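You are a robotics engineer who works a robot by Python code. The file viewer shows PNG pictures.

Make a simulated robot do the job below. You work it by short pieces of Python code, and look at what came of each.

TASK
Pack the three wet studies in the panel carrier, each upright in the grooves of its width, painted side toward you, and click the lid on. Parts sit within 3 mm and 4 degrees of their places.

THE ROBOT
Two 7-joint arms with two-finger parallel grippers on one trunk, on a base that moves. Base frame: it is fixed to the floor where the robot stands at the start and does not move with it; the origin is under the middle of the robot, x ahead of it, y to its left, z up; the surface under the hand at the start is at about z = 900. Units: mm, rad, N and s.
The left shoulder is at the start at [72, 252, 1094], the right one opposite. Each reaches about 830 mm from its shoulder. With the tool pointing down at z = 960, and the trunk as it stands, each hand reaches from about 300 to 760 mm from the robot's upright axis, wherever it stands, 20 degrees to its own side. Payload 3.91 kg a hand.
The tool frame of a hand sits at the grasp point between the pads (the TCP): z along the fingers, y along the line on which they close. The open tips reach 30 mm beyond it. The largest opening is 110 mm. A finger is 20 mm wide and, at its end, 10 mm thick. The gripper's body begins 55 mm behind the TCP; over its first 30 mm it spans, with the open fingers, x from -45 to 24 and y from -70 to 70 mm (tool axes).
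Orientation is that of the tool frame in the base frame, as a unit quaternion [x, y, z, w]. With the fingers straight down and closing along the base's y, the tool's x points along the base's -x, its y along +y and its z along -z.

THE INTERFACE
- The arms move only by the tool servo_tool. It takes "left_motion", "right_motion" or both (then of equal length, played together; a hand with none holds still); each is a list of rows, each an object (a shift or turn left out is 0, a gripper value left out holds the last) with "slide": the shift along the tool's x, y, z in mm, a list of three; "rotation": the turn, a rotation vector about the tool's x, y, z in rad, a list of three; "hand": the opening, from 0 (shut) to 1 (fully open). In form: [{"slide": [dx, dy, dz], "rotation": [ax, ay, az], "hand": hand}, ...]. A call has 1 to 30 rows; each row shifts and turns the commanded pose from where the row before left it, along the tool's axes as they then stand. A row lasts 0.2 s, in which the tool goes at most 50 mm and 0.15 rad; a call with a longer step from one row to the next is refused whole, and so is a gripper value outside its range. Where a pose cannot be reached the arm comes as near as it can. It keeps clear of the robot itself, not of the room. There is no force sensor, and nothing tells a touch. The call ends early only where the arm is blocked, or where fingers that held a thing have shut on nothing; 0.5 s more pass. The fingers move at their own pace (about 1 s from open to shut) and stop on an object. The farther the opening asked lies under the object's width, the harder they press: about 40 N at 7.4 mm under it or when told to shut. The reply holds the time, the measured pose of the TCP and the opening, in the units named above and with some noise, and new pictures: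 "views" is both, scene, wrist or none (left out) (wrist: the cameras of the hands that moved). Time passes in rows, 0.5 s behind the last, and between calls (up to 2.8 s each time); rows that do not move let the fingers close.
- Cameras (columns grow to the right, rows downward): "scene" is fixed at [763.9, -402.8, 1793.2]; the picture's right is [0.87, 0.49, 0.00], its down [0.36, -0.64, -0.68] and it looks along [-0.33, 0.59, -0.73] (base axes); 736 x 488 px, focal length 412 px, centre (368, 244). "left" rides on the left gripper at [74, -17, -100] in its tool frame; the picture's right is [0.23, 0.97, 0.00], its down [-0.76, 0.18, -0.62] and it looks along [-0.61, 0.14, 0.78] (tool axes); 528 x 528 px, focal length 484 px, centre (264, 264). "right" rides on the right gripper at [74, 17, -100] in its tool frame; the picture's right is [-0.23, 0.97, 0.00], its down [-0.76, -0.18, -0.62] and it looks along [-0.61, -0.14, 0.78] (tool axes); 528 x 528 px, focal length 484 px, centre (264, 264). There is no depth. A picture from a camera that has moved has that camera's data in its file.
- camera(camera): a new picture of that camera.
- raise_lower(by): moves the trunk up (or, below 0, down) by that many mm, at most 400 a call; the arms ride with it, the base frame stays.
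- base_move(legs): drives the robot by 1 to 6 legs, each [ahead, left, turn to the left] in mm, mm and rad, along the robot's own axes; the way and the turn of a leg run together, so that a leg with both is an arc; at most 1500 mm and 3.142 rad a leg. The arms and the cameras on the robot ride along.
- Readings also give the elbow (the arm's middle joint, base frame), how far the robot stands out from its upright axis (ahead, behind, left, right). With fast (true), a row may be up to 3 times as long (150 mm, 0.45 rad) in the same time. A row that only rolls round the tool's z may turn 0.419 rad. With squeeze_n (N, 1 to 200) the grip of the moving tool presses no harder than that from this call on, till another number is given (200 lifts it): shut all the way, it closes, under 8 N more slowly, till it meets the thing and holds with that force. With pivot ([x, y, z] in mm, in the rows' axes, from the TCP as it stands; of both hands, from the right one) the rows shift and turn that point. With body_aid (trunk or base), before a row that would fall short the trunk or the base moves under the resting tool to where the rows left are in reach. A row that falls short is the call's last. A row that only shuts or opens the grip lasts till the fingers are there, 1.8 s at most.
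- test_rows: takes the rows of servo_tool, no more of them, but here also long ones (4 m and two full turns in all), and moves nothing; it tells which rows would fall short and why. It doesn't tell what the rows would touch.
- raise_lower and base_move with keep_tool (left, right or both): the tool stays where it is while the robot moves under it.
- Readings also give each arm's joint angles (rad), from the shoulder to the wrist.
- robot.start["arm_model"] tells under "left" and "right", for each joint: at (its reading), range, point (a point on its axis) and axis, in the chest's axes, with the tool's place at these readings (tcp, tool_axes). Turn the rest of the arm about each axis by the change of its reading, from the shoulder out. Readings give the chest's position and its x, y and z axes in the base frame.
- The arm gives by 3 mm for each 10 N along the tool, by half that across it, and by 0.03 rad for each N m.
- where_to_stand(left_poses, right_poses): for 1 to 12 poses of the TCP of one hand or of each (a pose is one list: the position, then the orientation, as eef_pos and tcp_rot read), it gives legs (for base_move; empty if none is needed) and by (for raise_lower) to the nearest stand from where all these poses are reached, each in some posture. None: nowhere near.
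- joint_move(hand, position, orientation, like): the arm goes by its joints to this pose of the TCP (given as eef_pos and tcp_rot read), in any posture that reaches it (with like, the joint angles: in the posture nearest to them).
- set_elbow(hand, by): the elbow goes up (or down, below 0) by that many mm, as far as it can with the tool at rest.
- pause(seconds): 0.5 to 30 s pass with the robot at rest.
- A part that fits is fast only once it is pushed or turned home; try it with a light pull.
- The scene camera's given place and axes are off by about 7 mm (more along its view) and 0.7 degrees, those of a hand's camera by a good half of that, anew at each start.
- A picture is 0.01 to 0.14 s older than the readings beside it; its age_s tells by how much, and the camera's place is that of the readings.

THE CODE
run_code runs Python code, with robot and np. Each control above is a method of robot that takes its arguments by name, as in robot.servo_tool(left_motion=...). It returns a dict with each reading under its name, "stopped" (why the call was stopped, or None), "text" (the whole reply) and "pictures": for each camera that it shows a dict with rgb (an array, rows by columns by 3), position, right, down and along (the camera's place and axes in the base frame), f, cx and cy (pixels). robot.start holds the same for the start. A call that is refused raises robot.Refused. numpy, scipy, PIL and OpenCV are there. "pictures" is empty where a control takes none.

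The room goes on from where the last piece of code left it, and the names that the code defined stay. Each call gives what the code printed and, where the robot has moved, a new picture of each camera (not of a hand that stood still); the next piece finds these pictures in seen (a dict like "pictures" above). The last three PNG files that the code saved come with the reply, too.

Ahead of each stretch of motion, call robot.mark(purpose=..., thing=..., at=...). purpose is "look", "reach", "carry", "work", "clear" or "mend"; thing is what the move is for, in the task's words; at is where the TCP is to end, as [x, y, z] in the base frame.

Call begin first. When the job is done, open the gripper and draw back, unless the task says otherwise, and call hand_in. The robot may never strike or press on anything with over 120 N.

Request:
begin()

```text
The code runs in /workdir/runs/start0.
t: 0.0
left_eef_pos: [438.4, 277.6, 1203.3]
left_tcp_rot: [0.0, 1.0, 0.001, 0.0]
left_width: 109.9
left_joint angles: [2.789, 0.848, -1.583, 1.67, 2.112, -2.011, 0.942]
left_elbow: [261.8, 481.4, 1247.3]
right_eef_pos: [346.5, -110.7, 1263.2]
right_tcp_rot: [0.0, 1.0, 0.0, 0.001]
right_width: 110.0
right_joint angles: [2.806, 0.469, -1.297, 1.676, -0.805, 2.011, -1.663]
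right_elbow: [305.2, -377.3, 1303.1]
trunk travel left (down, up): [-359.0, 156.0]
robot x, y, heading: [1.3, -1.9, 0.003]
stands out: [491.0, 304.0, 550.0, 448.0]
chest position: [54.5, 0.5, 1104.6]
chest axes: [[0.8647, 0.0, -0.5024], [0.0, 1.0, 0.0], [0.5024, 0.0, 0.8647]]
at 0 s; pictures: scene, right, left
```

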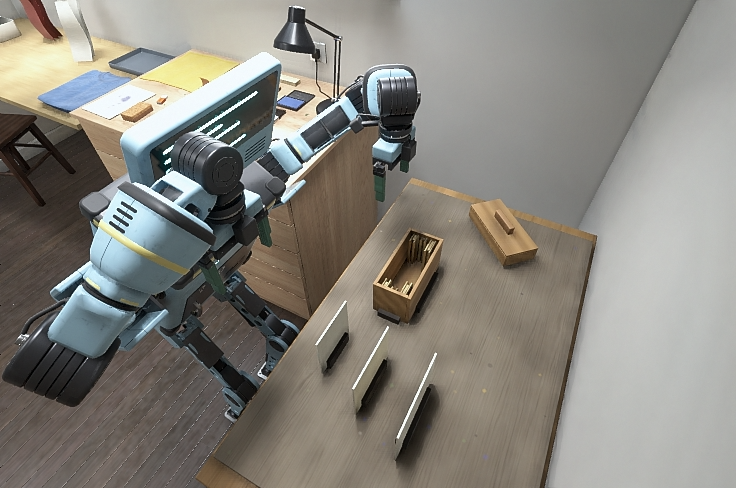

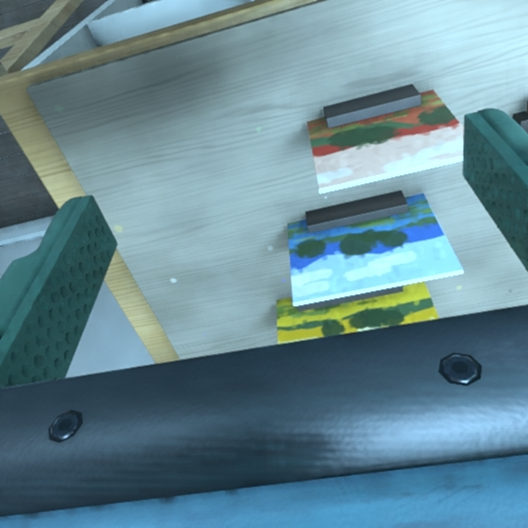

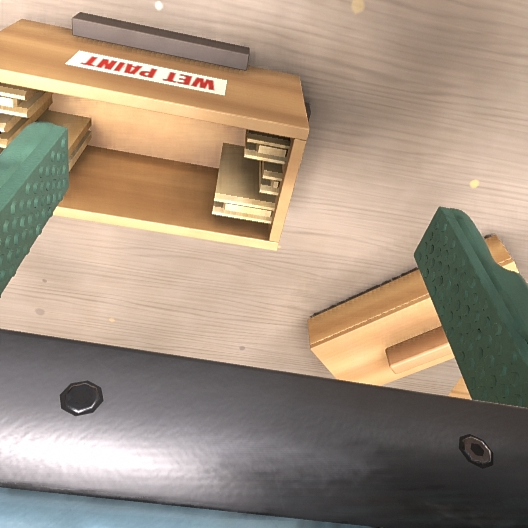

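```python
import numpy as np, cv2
from PIL import Image
s=robot.start
print(s.keys())
print(s['text'])
print(s['arm_model'])
for k,v in s['pictures'].items():
    print(k,{a:(b if a!='rgb' else b.shape) for a,b in v.items()})
P0=s['pictures']
def crop(p,box,sc,name):
    im=Image.fromarray(p['rgb'] if isinstance(p,dict) else p).crop(box)
    im=im.resize((int(im.width*sc),int(im.height*sc)),Image.BICUBIC); im.save(name)
crop(P0['scene'],(290,180,570,480),4,'a.png')
crop(P0['left'],(0,0,528,400),2.5,'b.png')
crop(P0['right'],(240,60,528,360),4,'c.png')
```

```text
dict_keys(['stopped', 'text', 't', 'left_eef_pos', 'left_tcp_rot', 'left_width', 'left_joint angles', 'left_elbow', 'right_eef_pos', 'right_tcp_rot', 'right_width', 'right_joint angles', 'right_elbow', 'trunk travel left (down, up)', 'robot x, y, heading', 'stands out', 'chest position', 'chest axes', 'pictures', 'arm_model'])
t: 0.0
left_eef_pos: [438.4, 277.6, 1203.3]
left_tcp_rot: [0.0, 1.0, 0.001, 0.0]
left_width: 109.9
left_joint angles: [2.789, 0.848, -1.583, 1.67, 2.112, -2.011, 0.942]
left_elbow: [261.8, 481.4, 1247.3]
right_eef_pos: [346.5, -110.7, 1263.2]
right_tcp_rot: [0.0, 1.0, 0.0, 0.001]
right_width: 110.0
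right_joint angles: [2.806, 0.469, -1.297, 1.676, -0.805, 2.011, -1.663]
right_elbow: [305.2, -377.3, 1303.1]
trunk travel left (down, up): [-359.0, 156.0]
robot x, y, heading: [1.3, -1.9, 0.003]
stands out: [491.0, 304.0, 550.0, 448.0]
chest position: [54.5, 0.5, 1104.6]
chest axes: [[0.8647, 0.0, -0.5024], [0.0, 1.0, 0.0], [0.5024, 0.0, 0.8647]]
{'left': {'at': [2.78834, 0.84893, -1.58249, 1.67011, 2.1115, -2.0101, 0.94213], 'range': [[-1.15192, 2.96706], [-0.40143, 2.56563], [-2.56563, 2.56563], [0.03491, 2.51327], [-2.86234, 2.86234], [-2.00713, 2.00713], [-3.00197, 3.00197]], 'point': [[20.0, 182.0, 0.0], [20.0, 252.0, 0.0], [42.8, 326.9, 61.9], [104.2, 481.9, 227.4], [136.1, 430.4, 310.4], [187.6, 277.5, 443.1], [215.2, 277.5, 395.5]], 'axis': [[0.0, -1.0, 0.0], [-0.9383, 0.0, 0.346], [-0.2286, -0.7505, -0.62], [0.9352, 0.0077, -0.3541], [-0.2465, 0.732, -0.6352], [-0.6994, -0.5881, -0.4063], [-0.5024, 0.0001, 0.8647]], 'slides': [False, False, False, False, False, False, False], 'tcp': [283.0, 277.5, 278.8], 'tool_axes': [[-0.8647, 0.0001, -0.5024], [0.0001, 1.0, -0.0001], [0.5024, -0.0001, -0.8647]]}, 'right': {'at': [2.80666, 0.46897, -1.29678, 1.67587, -0.80372, 2.00992, -1.66295], 'range': [[-1.15192, 2.96706], [-0.40143, 2.56563], [-2.56563, 2.56563], [0.03491, 2.51327], [-2.86234, 2.86234], [-2.00713, 2.00713], [-3.00197, 3.00197]], 'point': [[20.0, -182.0, 0.0], [20.0, -252.0, 0.0], [49.3, -297.1, 84.1], [114.2, -376.6, 295.4], [108.6, -298.8, 362.3], [78.8, -110.5, 447.7], [106.5, -110.5, 400.1]], 'axis': [[0.0, -1.0, 0.0], [0.9444, 0.0, -0.3287], [0.2932, -0.4519, 0.8425], [-0.9494, -0.2414, 0.201], [-0.1426, 0.9014, 0.4088], [-0.8604, 0.0913, -0.5014], [0.5035, -0.0001, -0.864]], 'slides': [False, False, False, False, False, False, False], 'tcp': [174.5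, -110.5, 283.5], 'tool_axes': [[-0.864, -0.0008, -0.5035], [-0.0006, 1.0, -0.0005], [0.5035, -0.0001, -0.864]]}}
scene {'position': array([ 763.9, -402.8, 1793.2]), 'right': array([0.8712, 0.4909, 0.    ]), 'down': array([ 0.3597, -0.6384, -0.6805]), 'along': array([-0.334 ,  0.5929, -0.7327]), 'f': 412.0, 'cx': 368.0, 'cy': 244.0, 'age_s': 0.041, 'rgb': (488, 736, 3)}
right {'position': array([ 274.6,  -92.7, 1363.1]), 'right': array([ 2.262e-01,  9.741e-01, -3.000e-04]), 'down': array([ 0.7598, -0.1762,  0.6259]), 'along': array([ 0.6096, -0.1418, -0.7799]), 'f': 483.8, 'cx': 264.0, 'cy': 264.0, 'age_s': 0.018, 'rgb': (528, 528, 3)}
left {'position': array([ 366. ,  261.2, 1303.8]), 'right': array([-2.282e-01,  9.736e-01,  3.000e-04]), 'down': array([0.7616, 0.1784, 0.623 ]), 'along': array([ 0.6064,  0.1425, -0.7823]), 'f': 483.8, 'cx': 264.0, 'cy': 264.0, 'age_s': 0.025, 'rgb': (528, 528, 3)}
at 0 s; pictures: a.png, b.png, c.png
```

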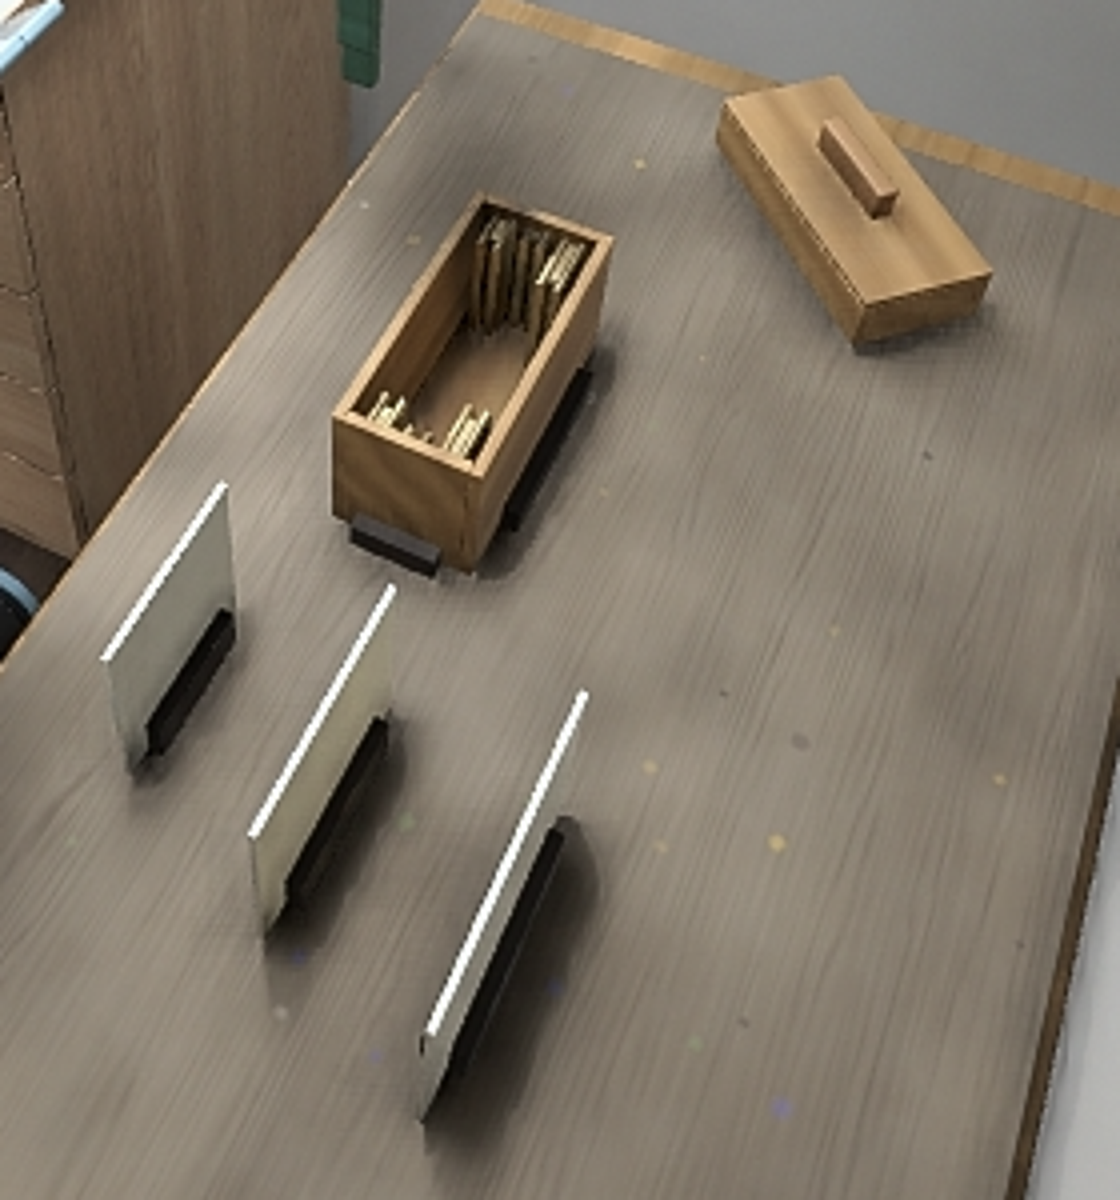

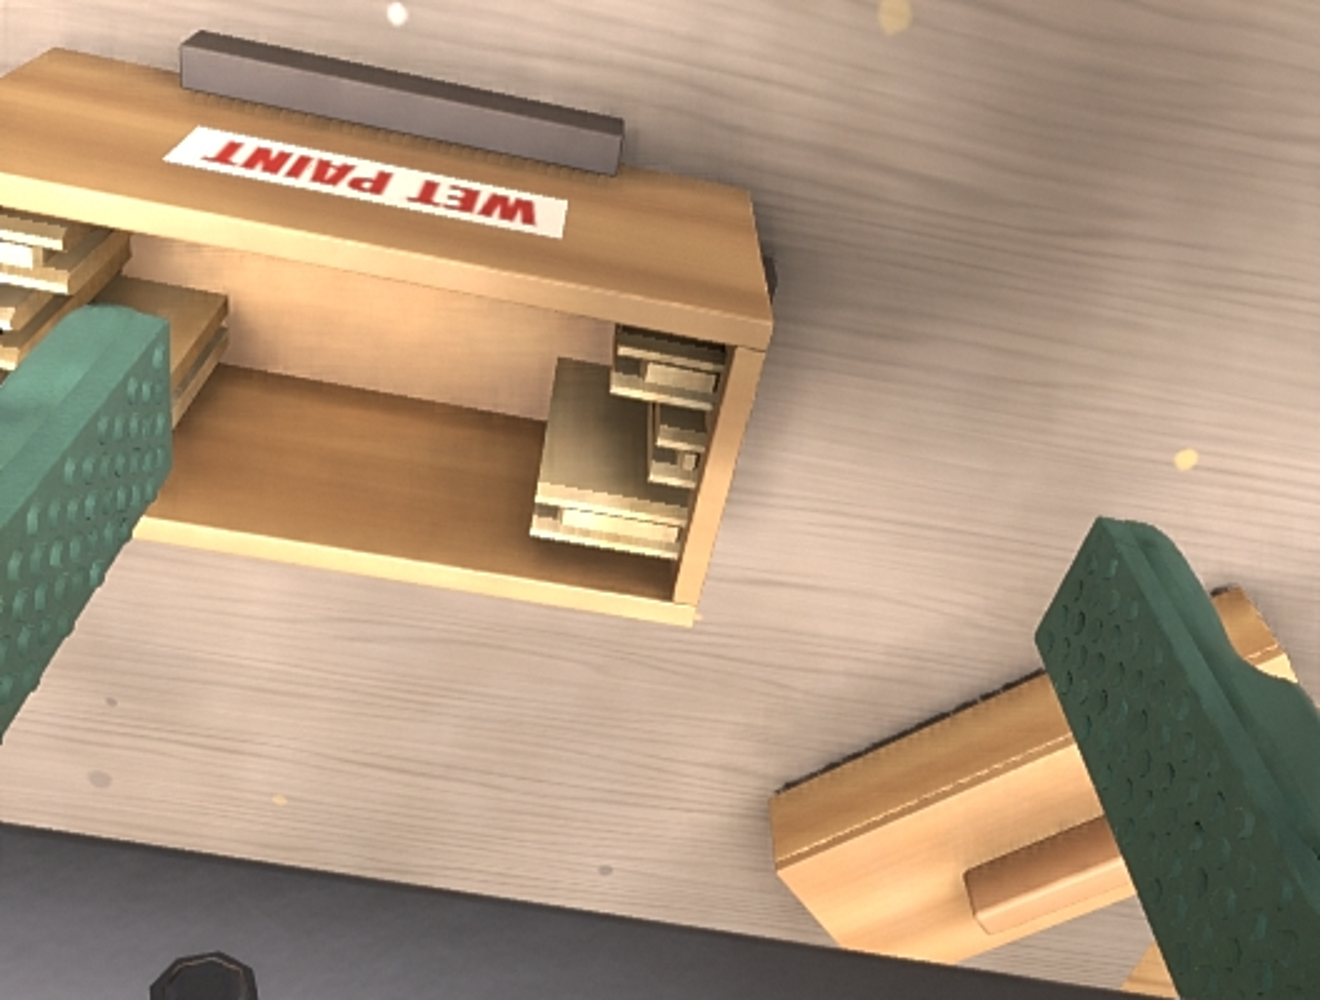

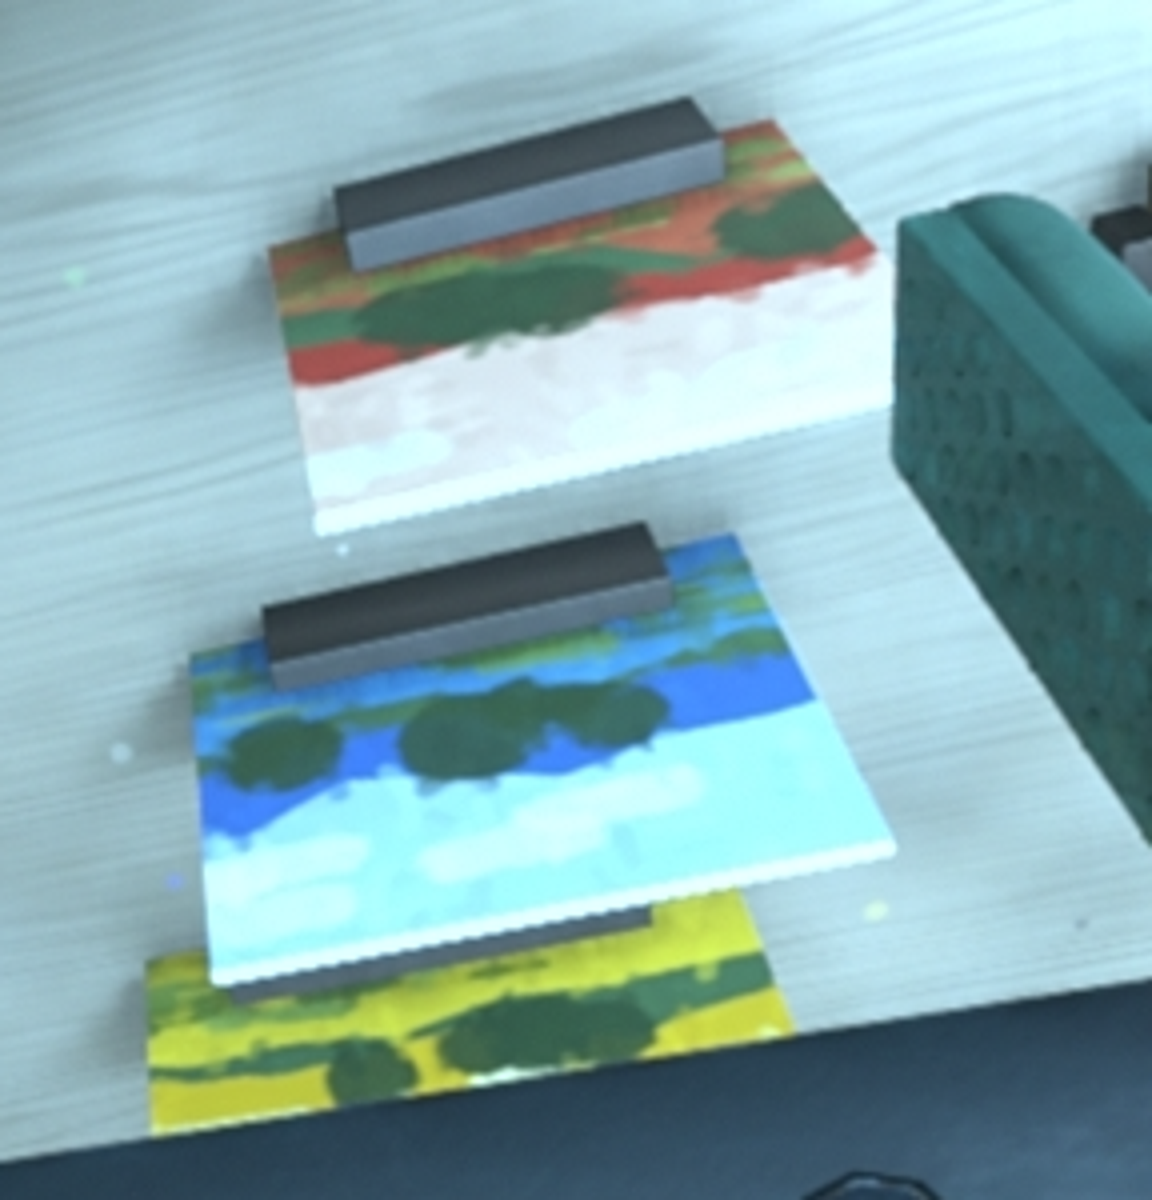

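```python
from scipy.spatial.transform import Rotation as Rot
def ray(p,u,v):
    d=p['along']+p['right']*(u-p['cx'])/p['f']+p['down']*(v-p['cy'])/p['f']
    return np.array(p['position'],float), d/np.linalg.norm(d)
def onz(p,u,v,z):
    o,d=ray(p,u,v); return o+d*(z-o[2])/d[2]
def proj(p,X):
    X=np.asarray(X,float)-p['position']
    w=X@p['along']
    return np.stack([p['cx']+p['f']*(X@p['right'])/w,p['cy']+p['f']*(X@p['down'])/w],-1)
def tri(obs):
    A=np.zeros((3,3));b=np.zeros(3)
    for p,u,v in obs:
        o,d=ray(p,u,v);M=np.eye(3)-np.outer(d,d);A+=M;b+=M@o
    X=np.linalg.solve(A,b)
    return X,[np.round(proj(p,X)-[u,v],1) for p,u,v in obs]
def avg(cam,n=6):
    ps=[robot.camera(camera=cam)['pictures'][cam] for i in range(n)]
    p=dict(ps[-1]); p['rgb']=np.clip(np.mean([q['rgb'].astype(float) for q in ps],0)+.5,0,255).astype(np.uint8)
    for k in ['position','right','down','along']:
        p[k]=np.mean([q[k] for q in ps],0)
    return p,ps
np.set_printoptions(precision=2,suppress=True)
S0,a=avg('scene'); L0,b=avg('left'); R0,c=avg('right')
print([q['position'] for q in b],[q['along'] for q in b])
r=robot.camera(camera='left'); print(r['text'])
from PIL import ImageDraw
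def zoom(p,box,sc,name,pts=None,lines=None,grid=10,gamma=1):
    a=p['rgb'] if isinstance(p,dict) else p
    if gamma!=1: a=(255*(a/255.)**gamma).astype(np.uint8)
    im=Image.fromarray(a).crop(box)
    im=im.resize((int(im.width*sc),int(im.height*sc)),Image.BICUBIC)
    d=ImageDraw.Draw(im)
    if grid:
        for u in range((box[0]//grid+1)*grid,box[2],grid):
            x=(u-box[0])*sc; d.line([x,0,x,6],fill=(255,0,0)); d.text((x-8,7),str(u),fill=(255,0,0))
        for v in range((box[1]//grid+1)*grid,box[3],grid):
            y=(v-box[1])*sc; d.line([0,y,6,y],fill=(255,0,0)); d.text((8,y-5),str(v),fill=(255,0,0))
    if lines is not None:
        for l in lines:
            q=(np.asarray(l)-box[:2])*sc
            d.line([tuple(x) for x in q],fill=(255,0,255),width=1)
    if pts is not None:
        for q in pts:
            x,y=(np.asarray(q)-box[:2])*sc
            d.ellipse([x-2,y-2,x+2,y+2],outline=(255,0,0))
    im.save(name)
zoom(S0,(360,220,460,335),10,'a.png')
zoom(S0,(305,290,445,470),7,'b.png')
zoom(L0,(200,110,320,260),8,'c.png')
```

```text
[array([ 366. ,  261.2, 1303.8]), array([ 366. ,  261.2, 1303.8]), array([ 366. ,  261.2, 1303.8]), array([ 366. ,  261.2, 1303.8]), array([ 366. ,  261.2, 1303.8]), array([ 366. ,  261.2, 1303.8])] [array([ 0.61,  0.14, -0.78]), array([ 0.61,  0.14, -0.78]), array([ 0.61,  0.14, -0.78]), array([ 0.61,  0.14, -0.78]), array([ 0.61,  0.14, -0.78]), array([ 0.61,  0.14, -0.78])]
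taken
at 0 s; pictures: a.png, b.png, c.png
```

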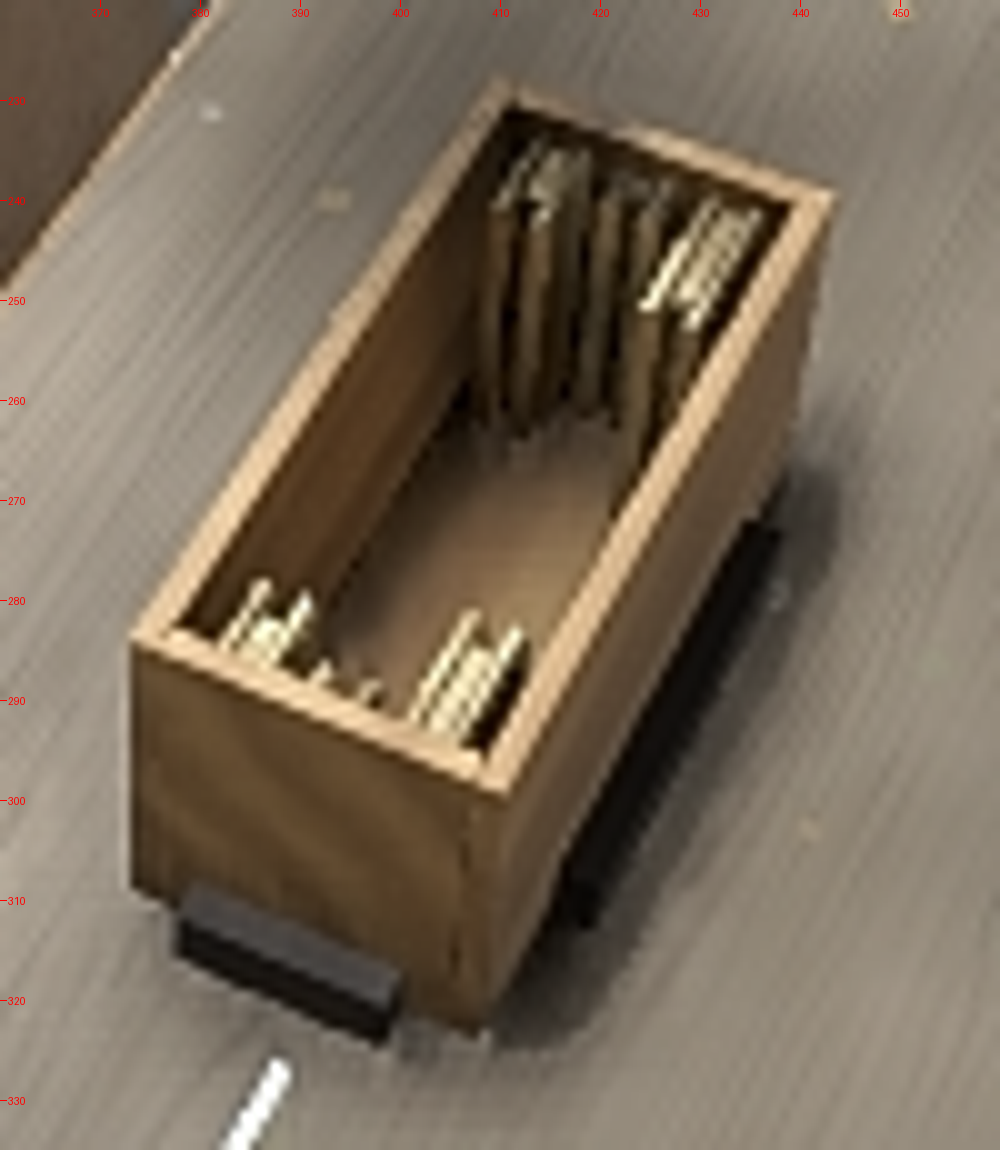

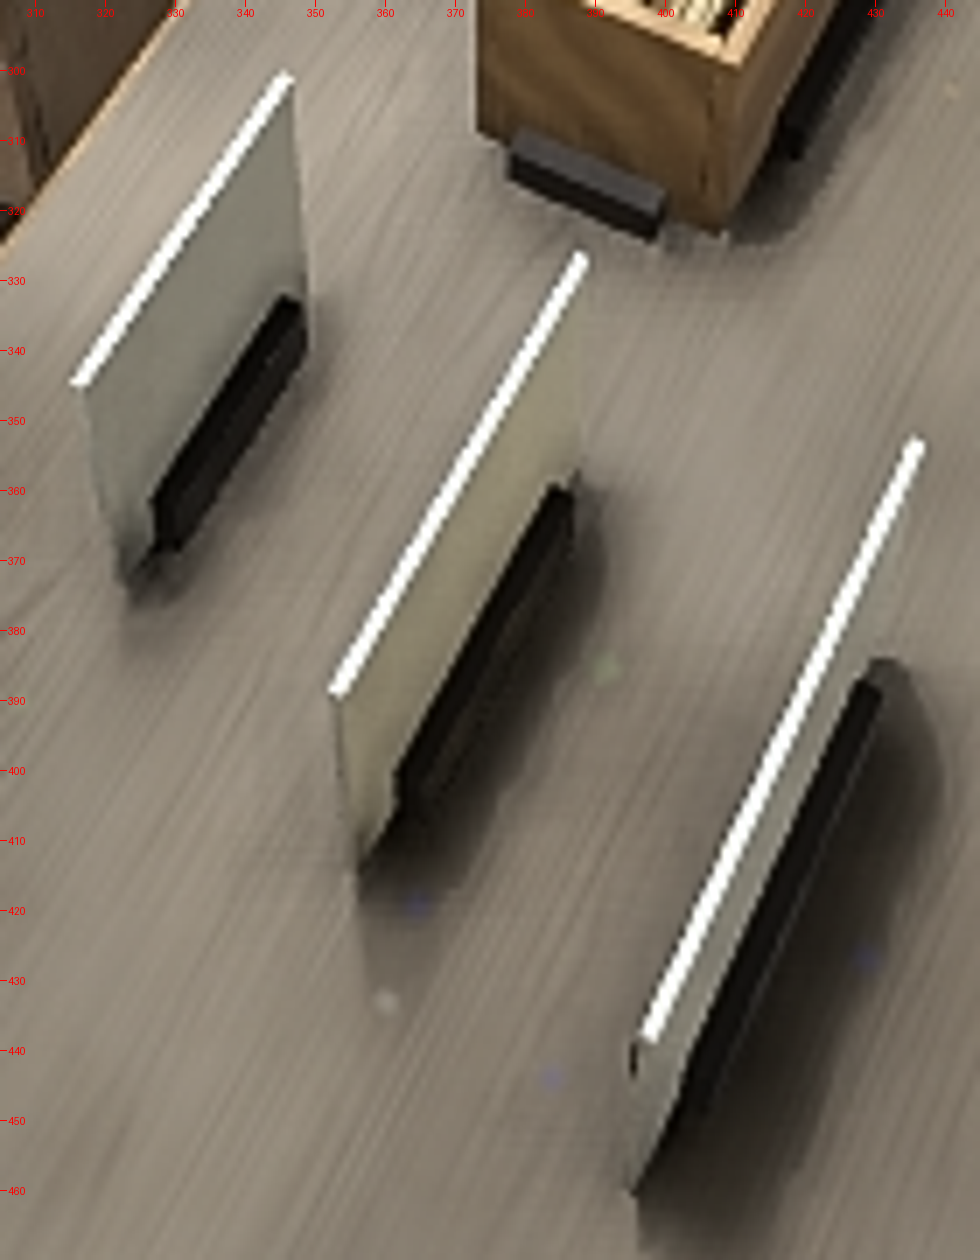

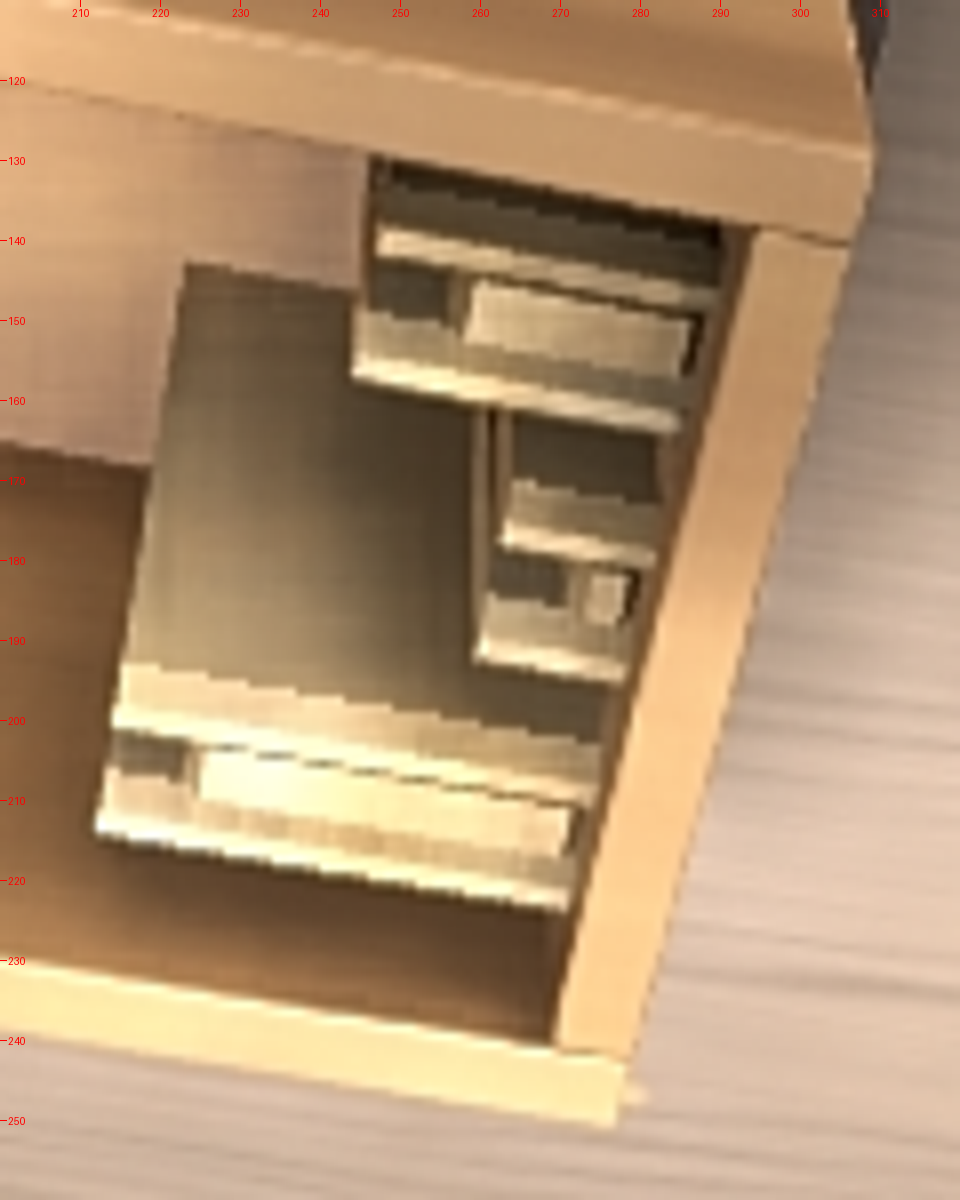

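```python
print('box near-left top',tri([(S0,410,227.8),(L0,309,128.5)]))
print('box far-left top',tri([(S0,443.7,239.2),(L0,277,251)]))
for uv in [(373,283.3),(410.5,299.7),(410,227.8),(443.7,239.2)]:
    print(onz(S0,*uv,990),onz(S0,*uv,1000))
print('bottom',onz(S0,373.2,308.5,900),onz(S0,408,323.5,900),onz(L0,299.5,75,900),onz(L0,21.5,19,900))
zoom(R0,(265,70,475,350),5,'a.png')
zoom(S0,(460,190,550,275),11,'b.png')
zoom(L0,(0,0,330,260),4,'c.png',grid=20)
```

```text
box near-left top (array([ 478.83,  318.6 , 1024.94]), [array([-1.9,  0.9]), array([4.3, 8.2])])
box far-left top (array([ 573.02,  322.58, 1025.2 ]), [array([-1.7,  1.2]), array([4.1, 6.2])])
[472.76 138.93 990.  ] [ 476.38  132.19 1000.  ]
[573.49 139.9  990.  ] [ 575.87  133.15 1000.  ]
[468.84 357.28 990.  ] [ 472.51  347.82 1000.  ]
[566.51 362.46 990.  ] [ 568.97  352.93 1000.  ]
bottom [480.06 128.45 900.  ] [577.81 132.05 900.  ] [481.01 317.99 900.  ] [489.24 100.9  900.  ]
at 0 s; pictures: a.png, b.png, c.png
```

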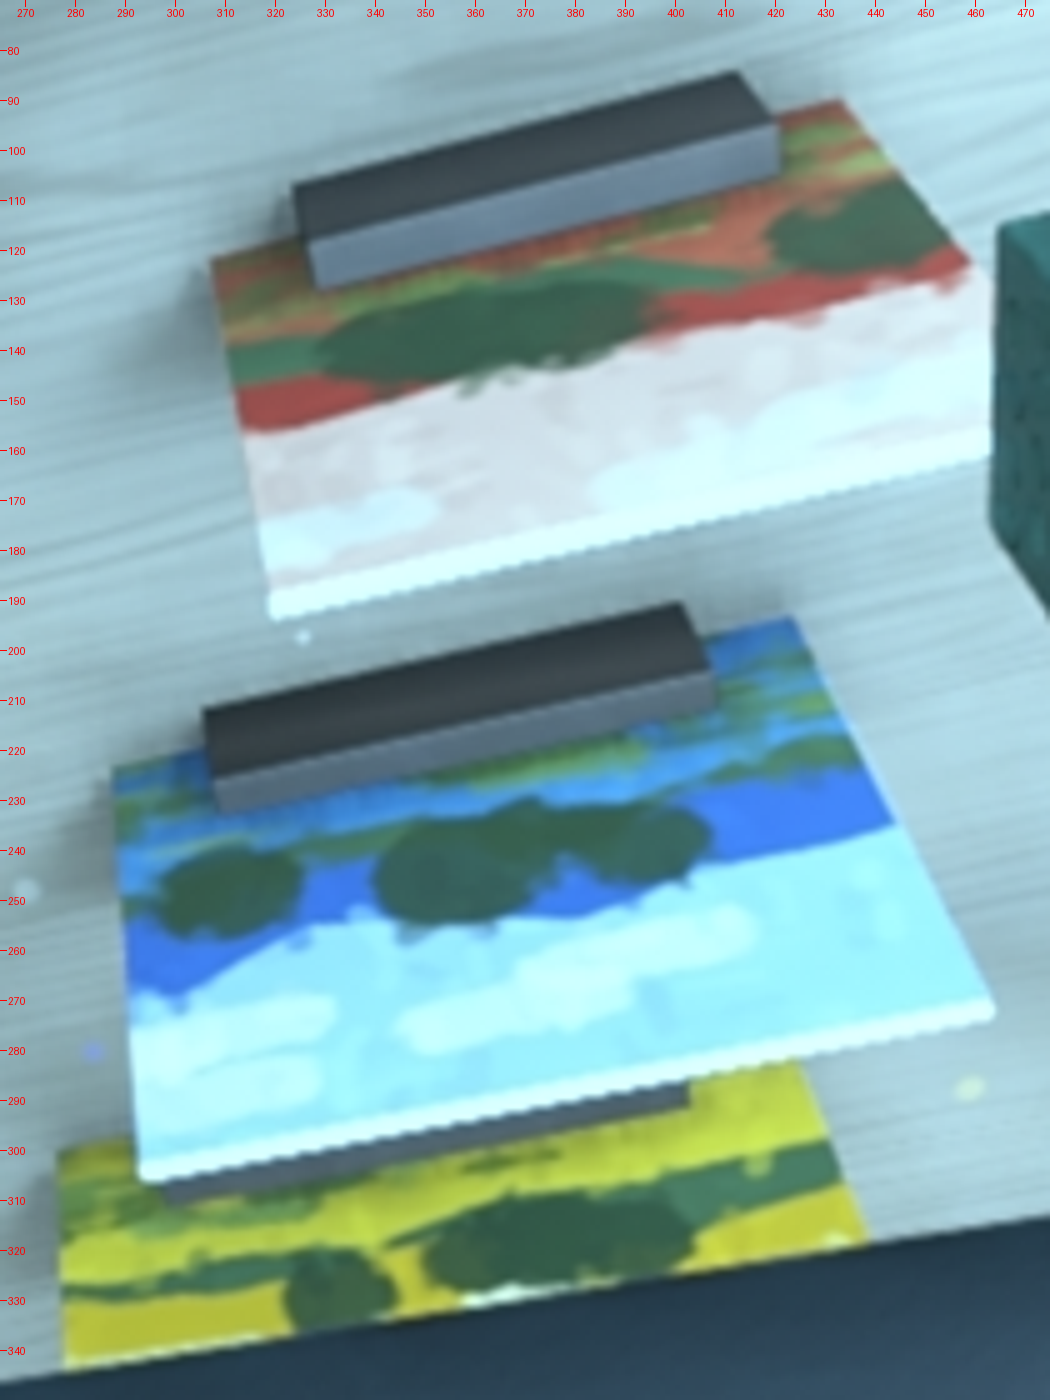

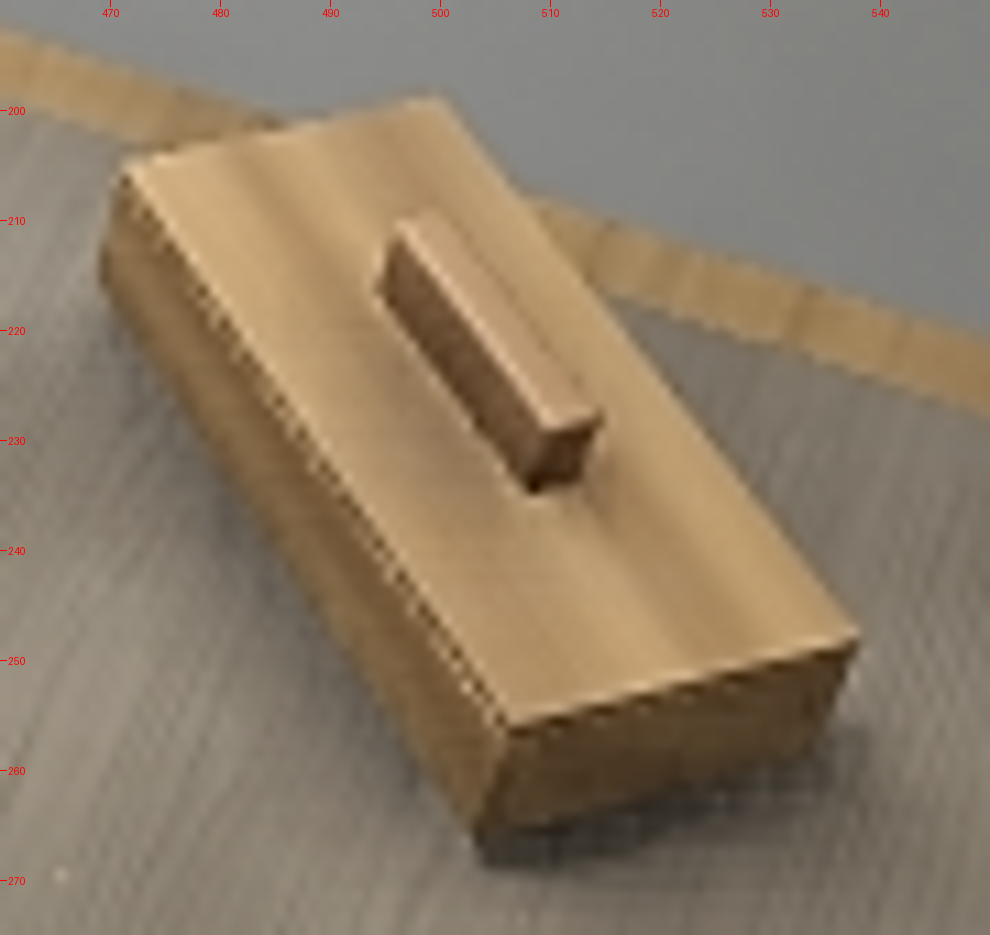

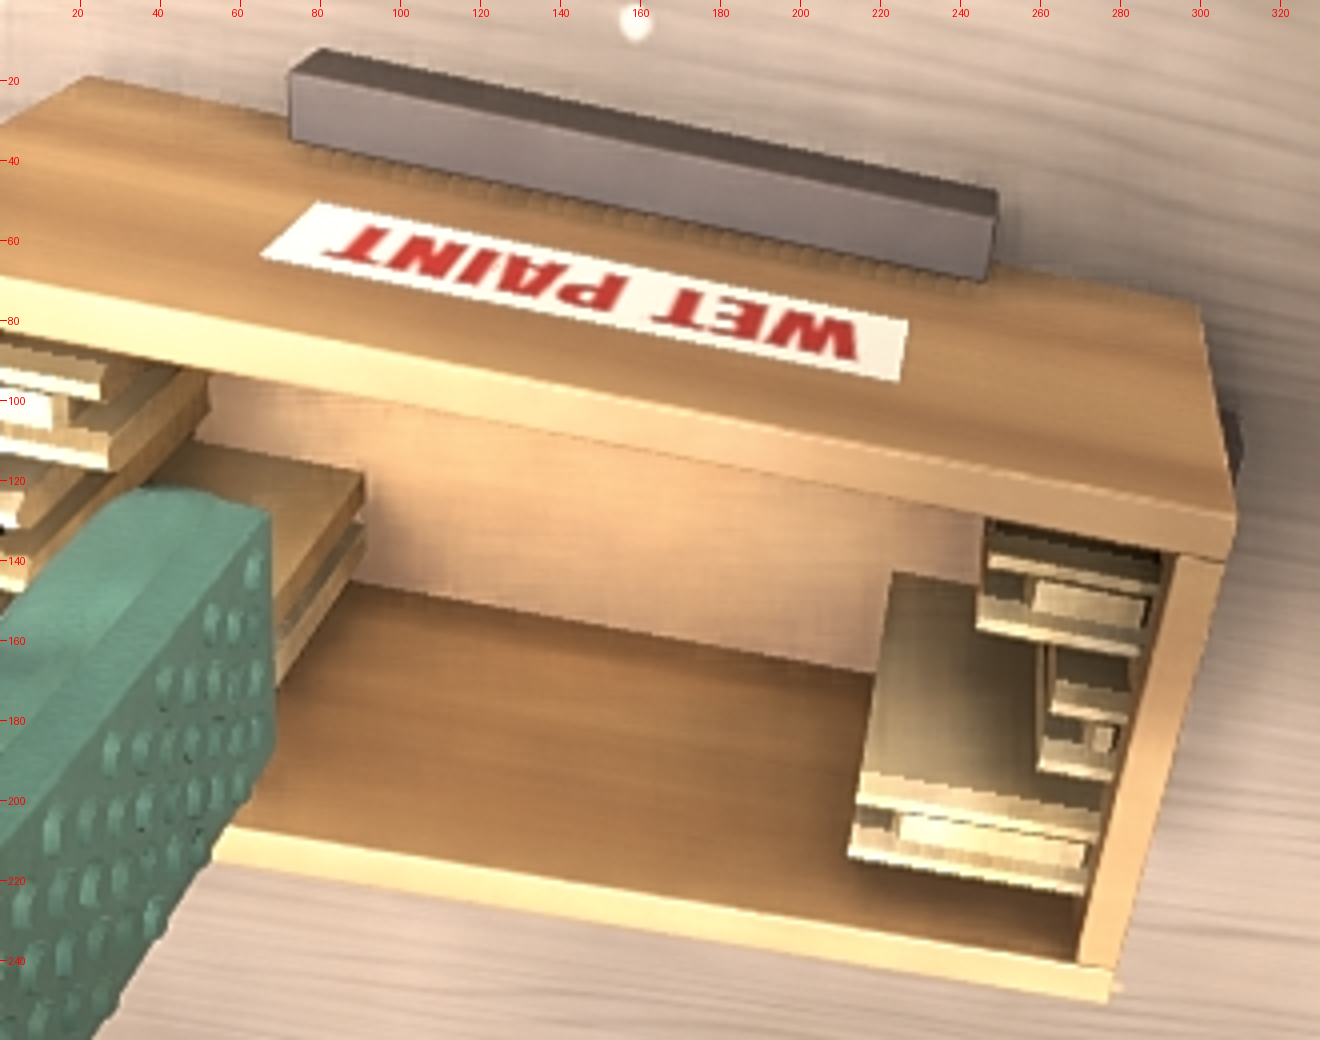

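```python
def ortho(p,z,x0,x1,y0,y1,res=1.0):
    xs=np.arange(x1,x0,-res); ys=np.arange(y1,y0,-res)
    X,Y=np.meshgrid(xs,ys,indexing='ij')
    uv=proj(p,np.stack([X,Y,np.full_like(X,z,dtype=float)],-1).reshape(-1,3)).reshape(len(xs),len(ys),2).astype(np.float32)-0.5
    return cv2.remap(p['rgb'],uv[...,0],uv[...,1],cv2.INTER_CUBIC)
for p,n in [(S0,'a'),(R0,'b'),(L0,'c')]:
    o=ortho(p,900,250,1000,-450,750)
    Image.fromarray(o).save(n+'.png')
```

```text
at 0 s; pictures: a.png, b.png, c.png
```

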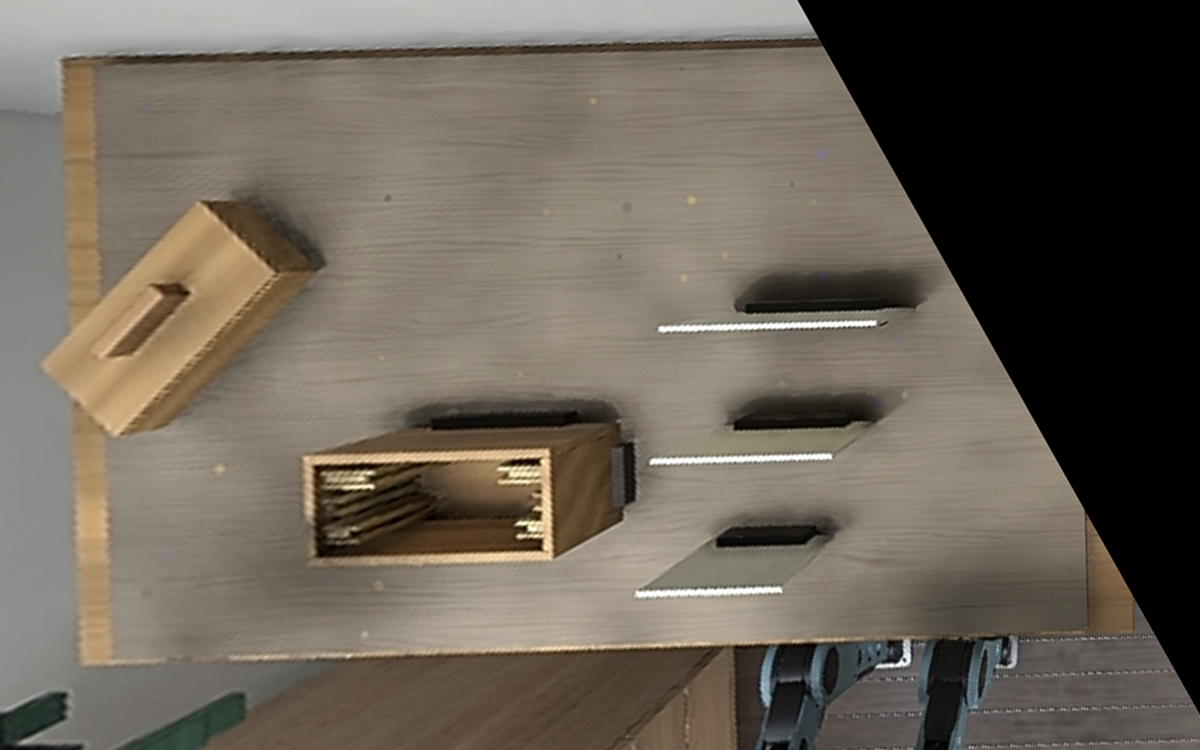

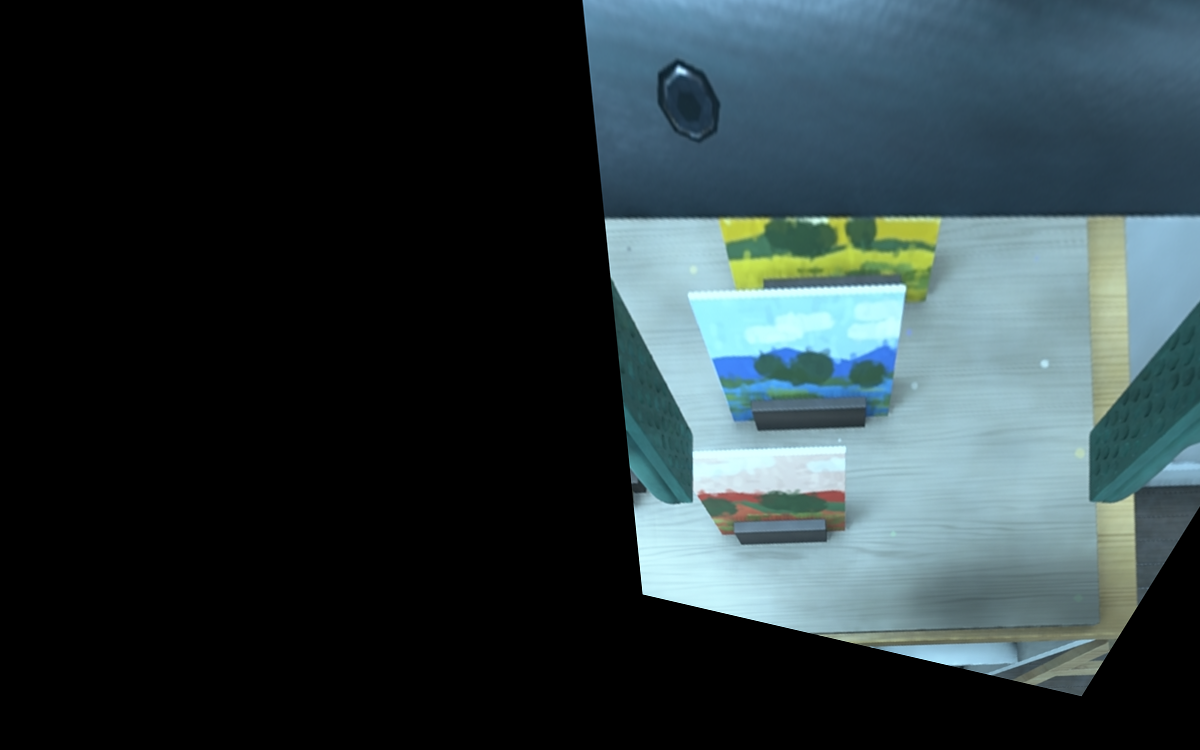

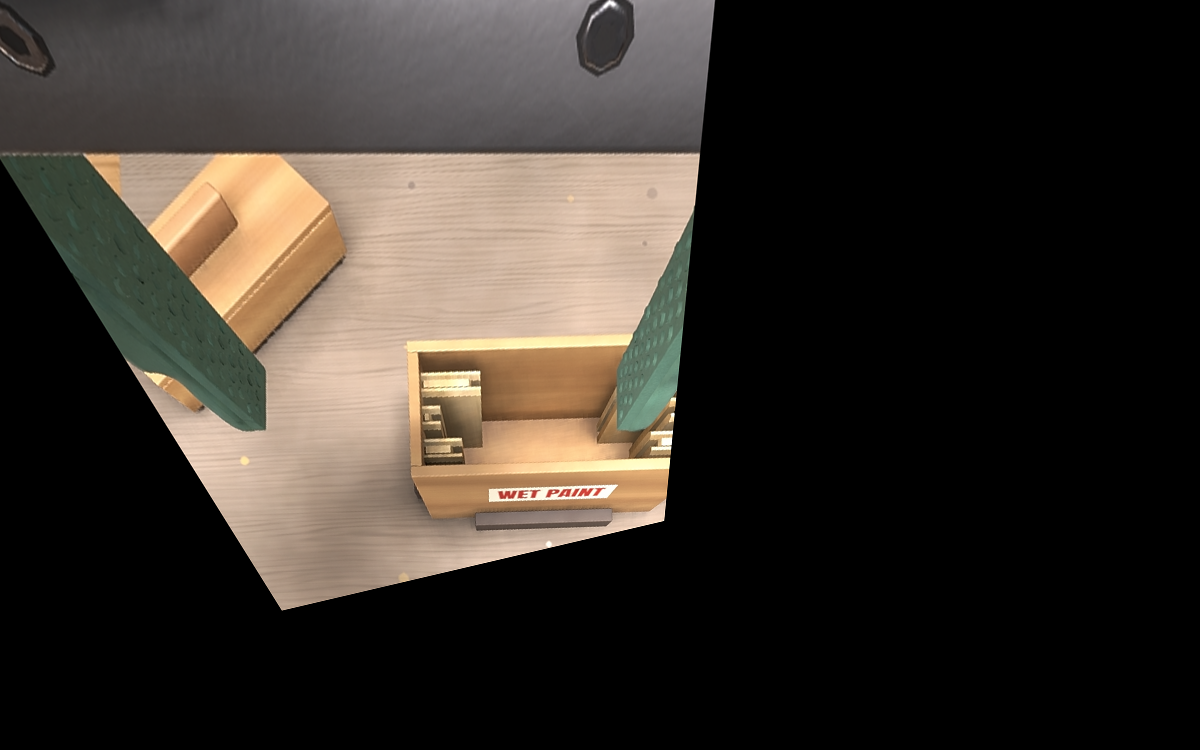

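```python
from scipy.optimize import least_squares
from scipy import ndimage as ndi
def blob(p,uv,r=4,it=4):
    a=p['rgb'].astype(float);u,v=uv
    for i in range(it):
        R=int(r*1.7+2);u0,v0=int(u),int(v)
        vv,uu=np.mgrid[max(v0-R,0):min(v0+R+1,a.shape[0]),max(u0-R,0):min(u0+R+1,a.shape[1])]
        d=np.hypot(uu+.5-u,vv+.5-v);w=a[vv,uu]
        ring=(d>r)&(d<r*1.7+1)
        A=np.stack([np.ones(ring.sum()),uu[ring]-u,vv[ring]-v],1)
        co=np.linalg.lstsq(A,w[ring],rcond=None)[0]
        bg=co[0]+(uu-u)[...,None]*co[1]+(vv-v)[...,None]*co[2]
        e=np.linalg.norm(w-bg,axis=-1)*(d<=r)
        m=e.max();e=np.clip(e-0.35*m,0,0.35*m)
        u=((uu+.5)*e).sum()/e.sum();v=((vv+.5)*e).sum()/e.sum()
    return np.array([u,v]),m
def ow(c,r): return np.array([1000-r,750-c,900.])
sp={'s1':dict(S0=(387,198),L0=(411,185)),'s2':dict(S0=(547,212),L0=(571,199)),'s3':dict(S0=(626,207),L0=(652,193)),
's4':dict(S0=(619,256),L0=(645,243),R0=(628,248)),'s5':dict(S0=(220,469),L0=(244,461)),'s6':dict(S0=(379,586),L0=(404,577)),
's7':dict(S0=(684,278),R0=(693,269)),'s8':dict(S0=(905,395),R0=(914,385)),'s9':dict(S0=(883,541),R0=(893,534)),'s10':dict(S0=(901,343),R0=(908,333))}
V={'S0':S0,'L0':L0,'R0':R0}
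OBS=[]
for n,d in sp.items():
    for k,cr in d.items():
        uv0=proj(V[k],ow(*cr)); uv,m=blob(V[k],uv0,r=3 if k=='S0' else (8 if n=='s6' else 6 if k=='L0' else 4))
        print(n,k,uv0,uv,round(m))
        OBS.append((n,k,uv,0.4))
def toolpose(r,h): return np.array(r[h+'_eef_pos'],float),Rot.from_quat(r[h+'_tcp_rot']).as_matrix()
for h,p,n in [('left',L0,'a.png'),('right',R0,'b.png')]:
    t,R=toolpose(robot.start,h)
    print(h,R.T@(p['position']-t),R.T@p['right'],R.T@p['along'])
    lines=[]
    for sy in (-1,1):
        q=np.array([[-10,55*sy,-30],[-10,55*sy,30],[10,55*sy,30],[10,55*sy,-30]])@R.T+t
        lines.append(proj(p,q))
    zoom(p,(0,60,528,460),2.5,n,lines=lines,grid=20)
```

```text
s1 S0 [521.83 293.87] [521.89 294.11] 57
s1 L0 [242.33 348.18] [242.33 348.09] 61
s2 S0 [498.45 338.13] [498.74 337.18] 28
s2 L0 [111.17 319.42] [112.29 319.99] 38
s3 S0 [490.24 365.39] [490.01 365.42] 30
s3 L0 [ 39.71 311.67] [ 40.02 311.79] 36
s4 S0 [471.13 353.53] [470.98 353.47] 47
s4 L0 [ 43.93 280.73] [ 44.52 280.92] 51
s4 R0 [510.87 291.27] [510.46 290.96] 39
s5 S0 [449.74 221.1 ] [450. 221.] 64
s5 L0 [475.   183.16] [474.49 183.81] 60
s6 S0 [393.13 239.97] [392.9  239.81] 29
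s6 L0 [356.66   6.41] [357.58   5.99] 45
s7 S0 [452.29 371.76] [452.56 371.74] 37
s7 R0 [459.03 287.9 ] [459.05 287.78] 38
s8 S0 [359.9  433.24] [360.4  433.17] 45
s8 R0 [270.42 248.41] [270.32 248.24] 52
s9 S0 [308.11 390.55] [307.77 390.01] 23
s9 R0 [258.45 128.76] [258.78 128.89] 26
s10 S0 [382.96 444.55] [383.91 443.83] 18
s10 R0 [284.07 279.71] [283.73 280.38] 41
left [  72.4   -16.2  -100.53] [0.23 0.97 0.  ] [-0.61  0.14  0.78]
right [  71.7    18.   -100.04] [-0.23  0.97  0.  ] [-0.61 -0.14  0.78]
at 0 s; pictures: a.png, b.png
```

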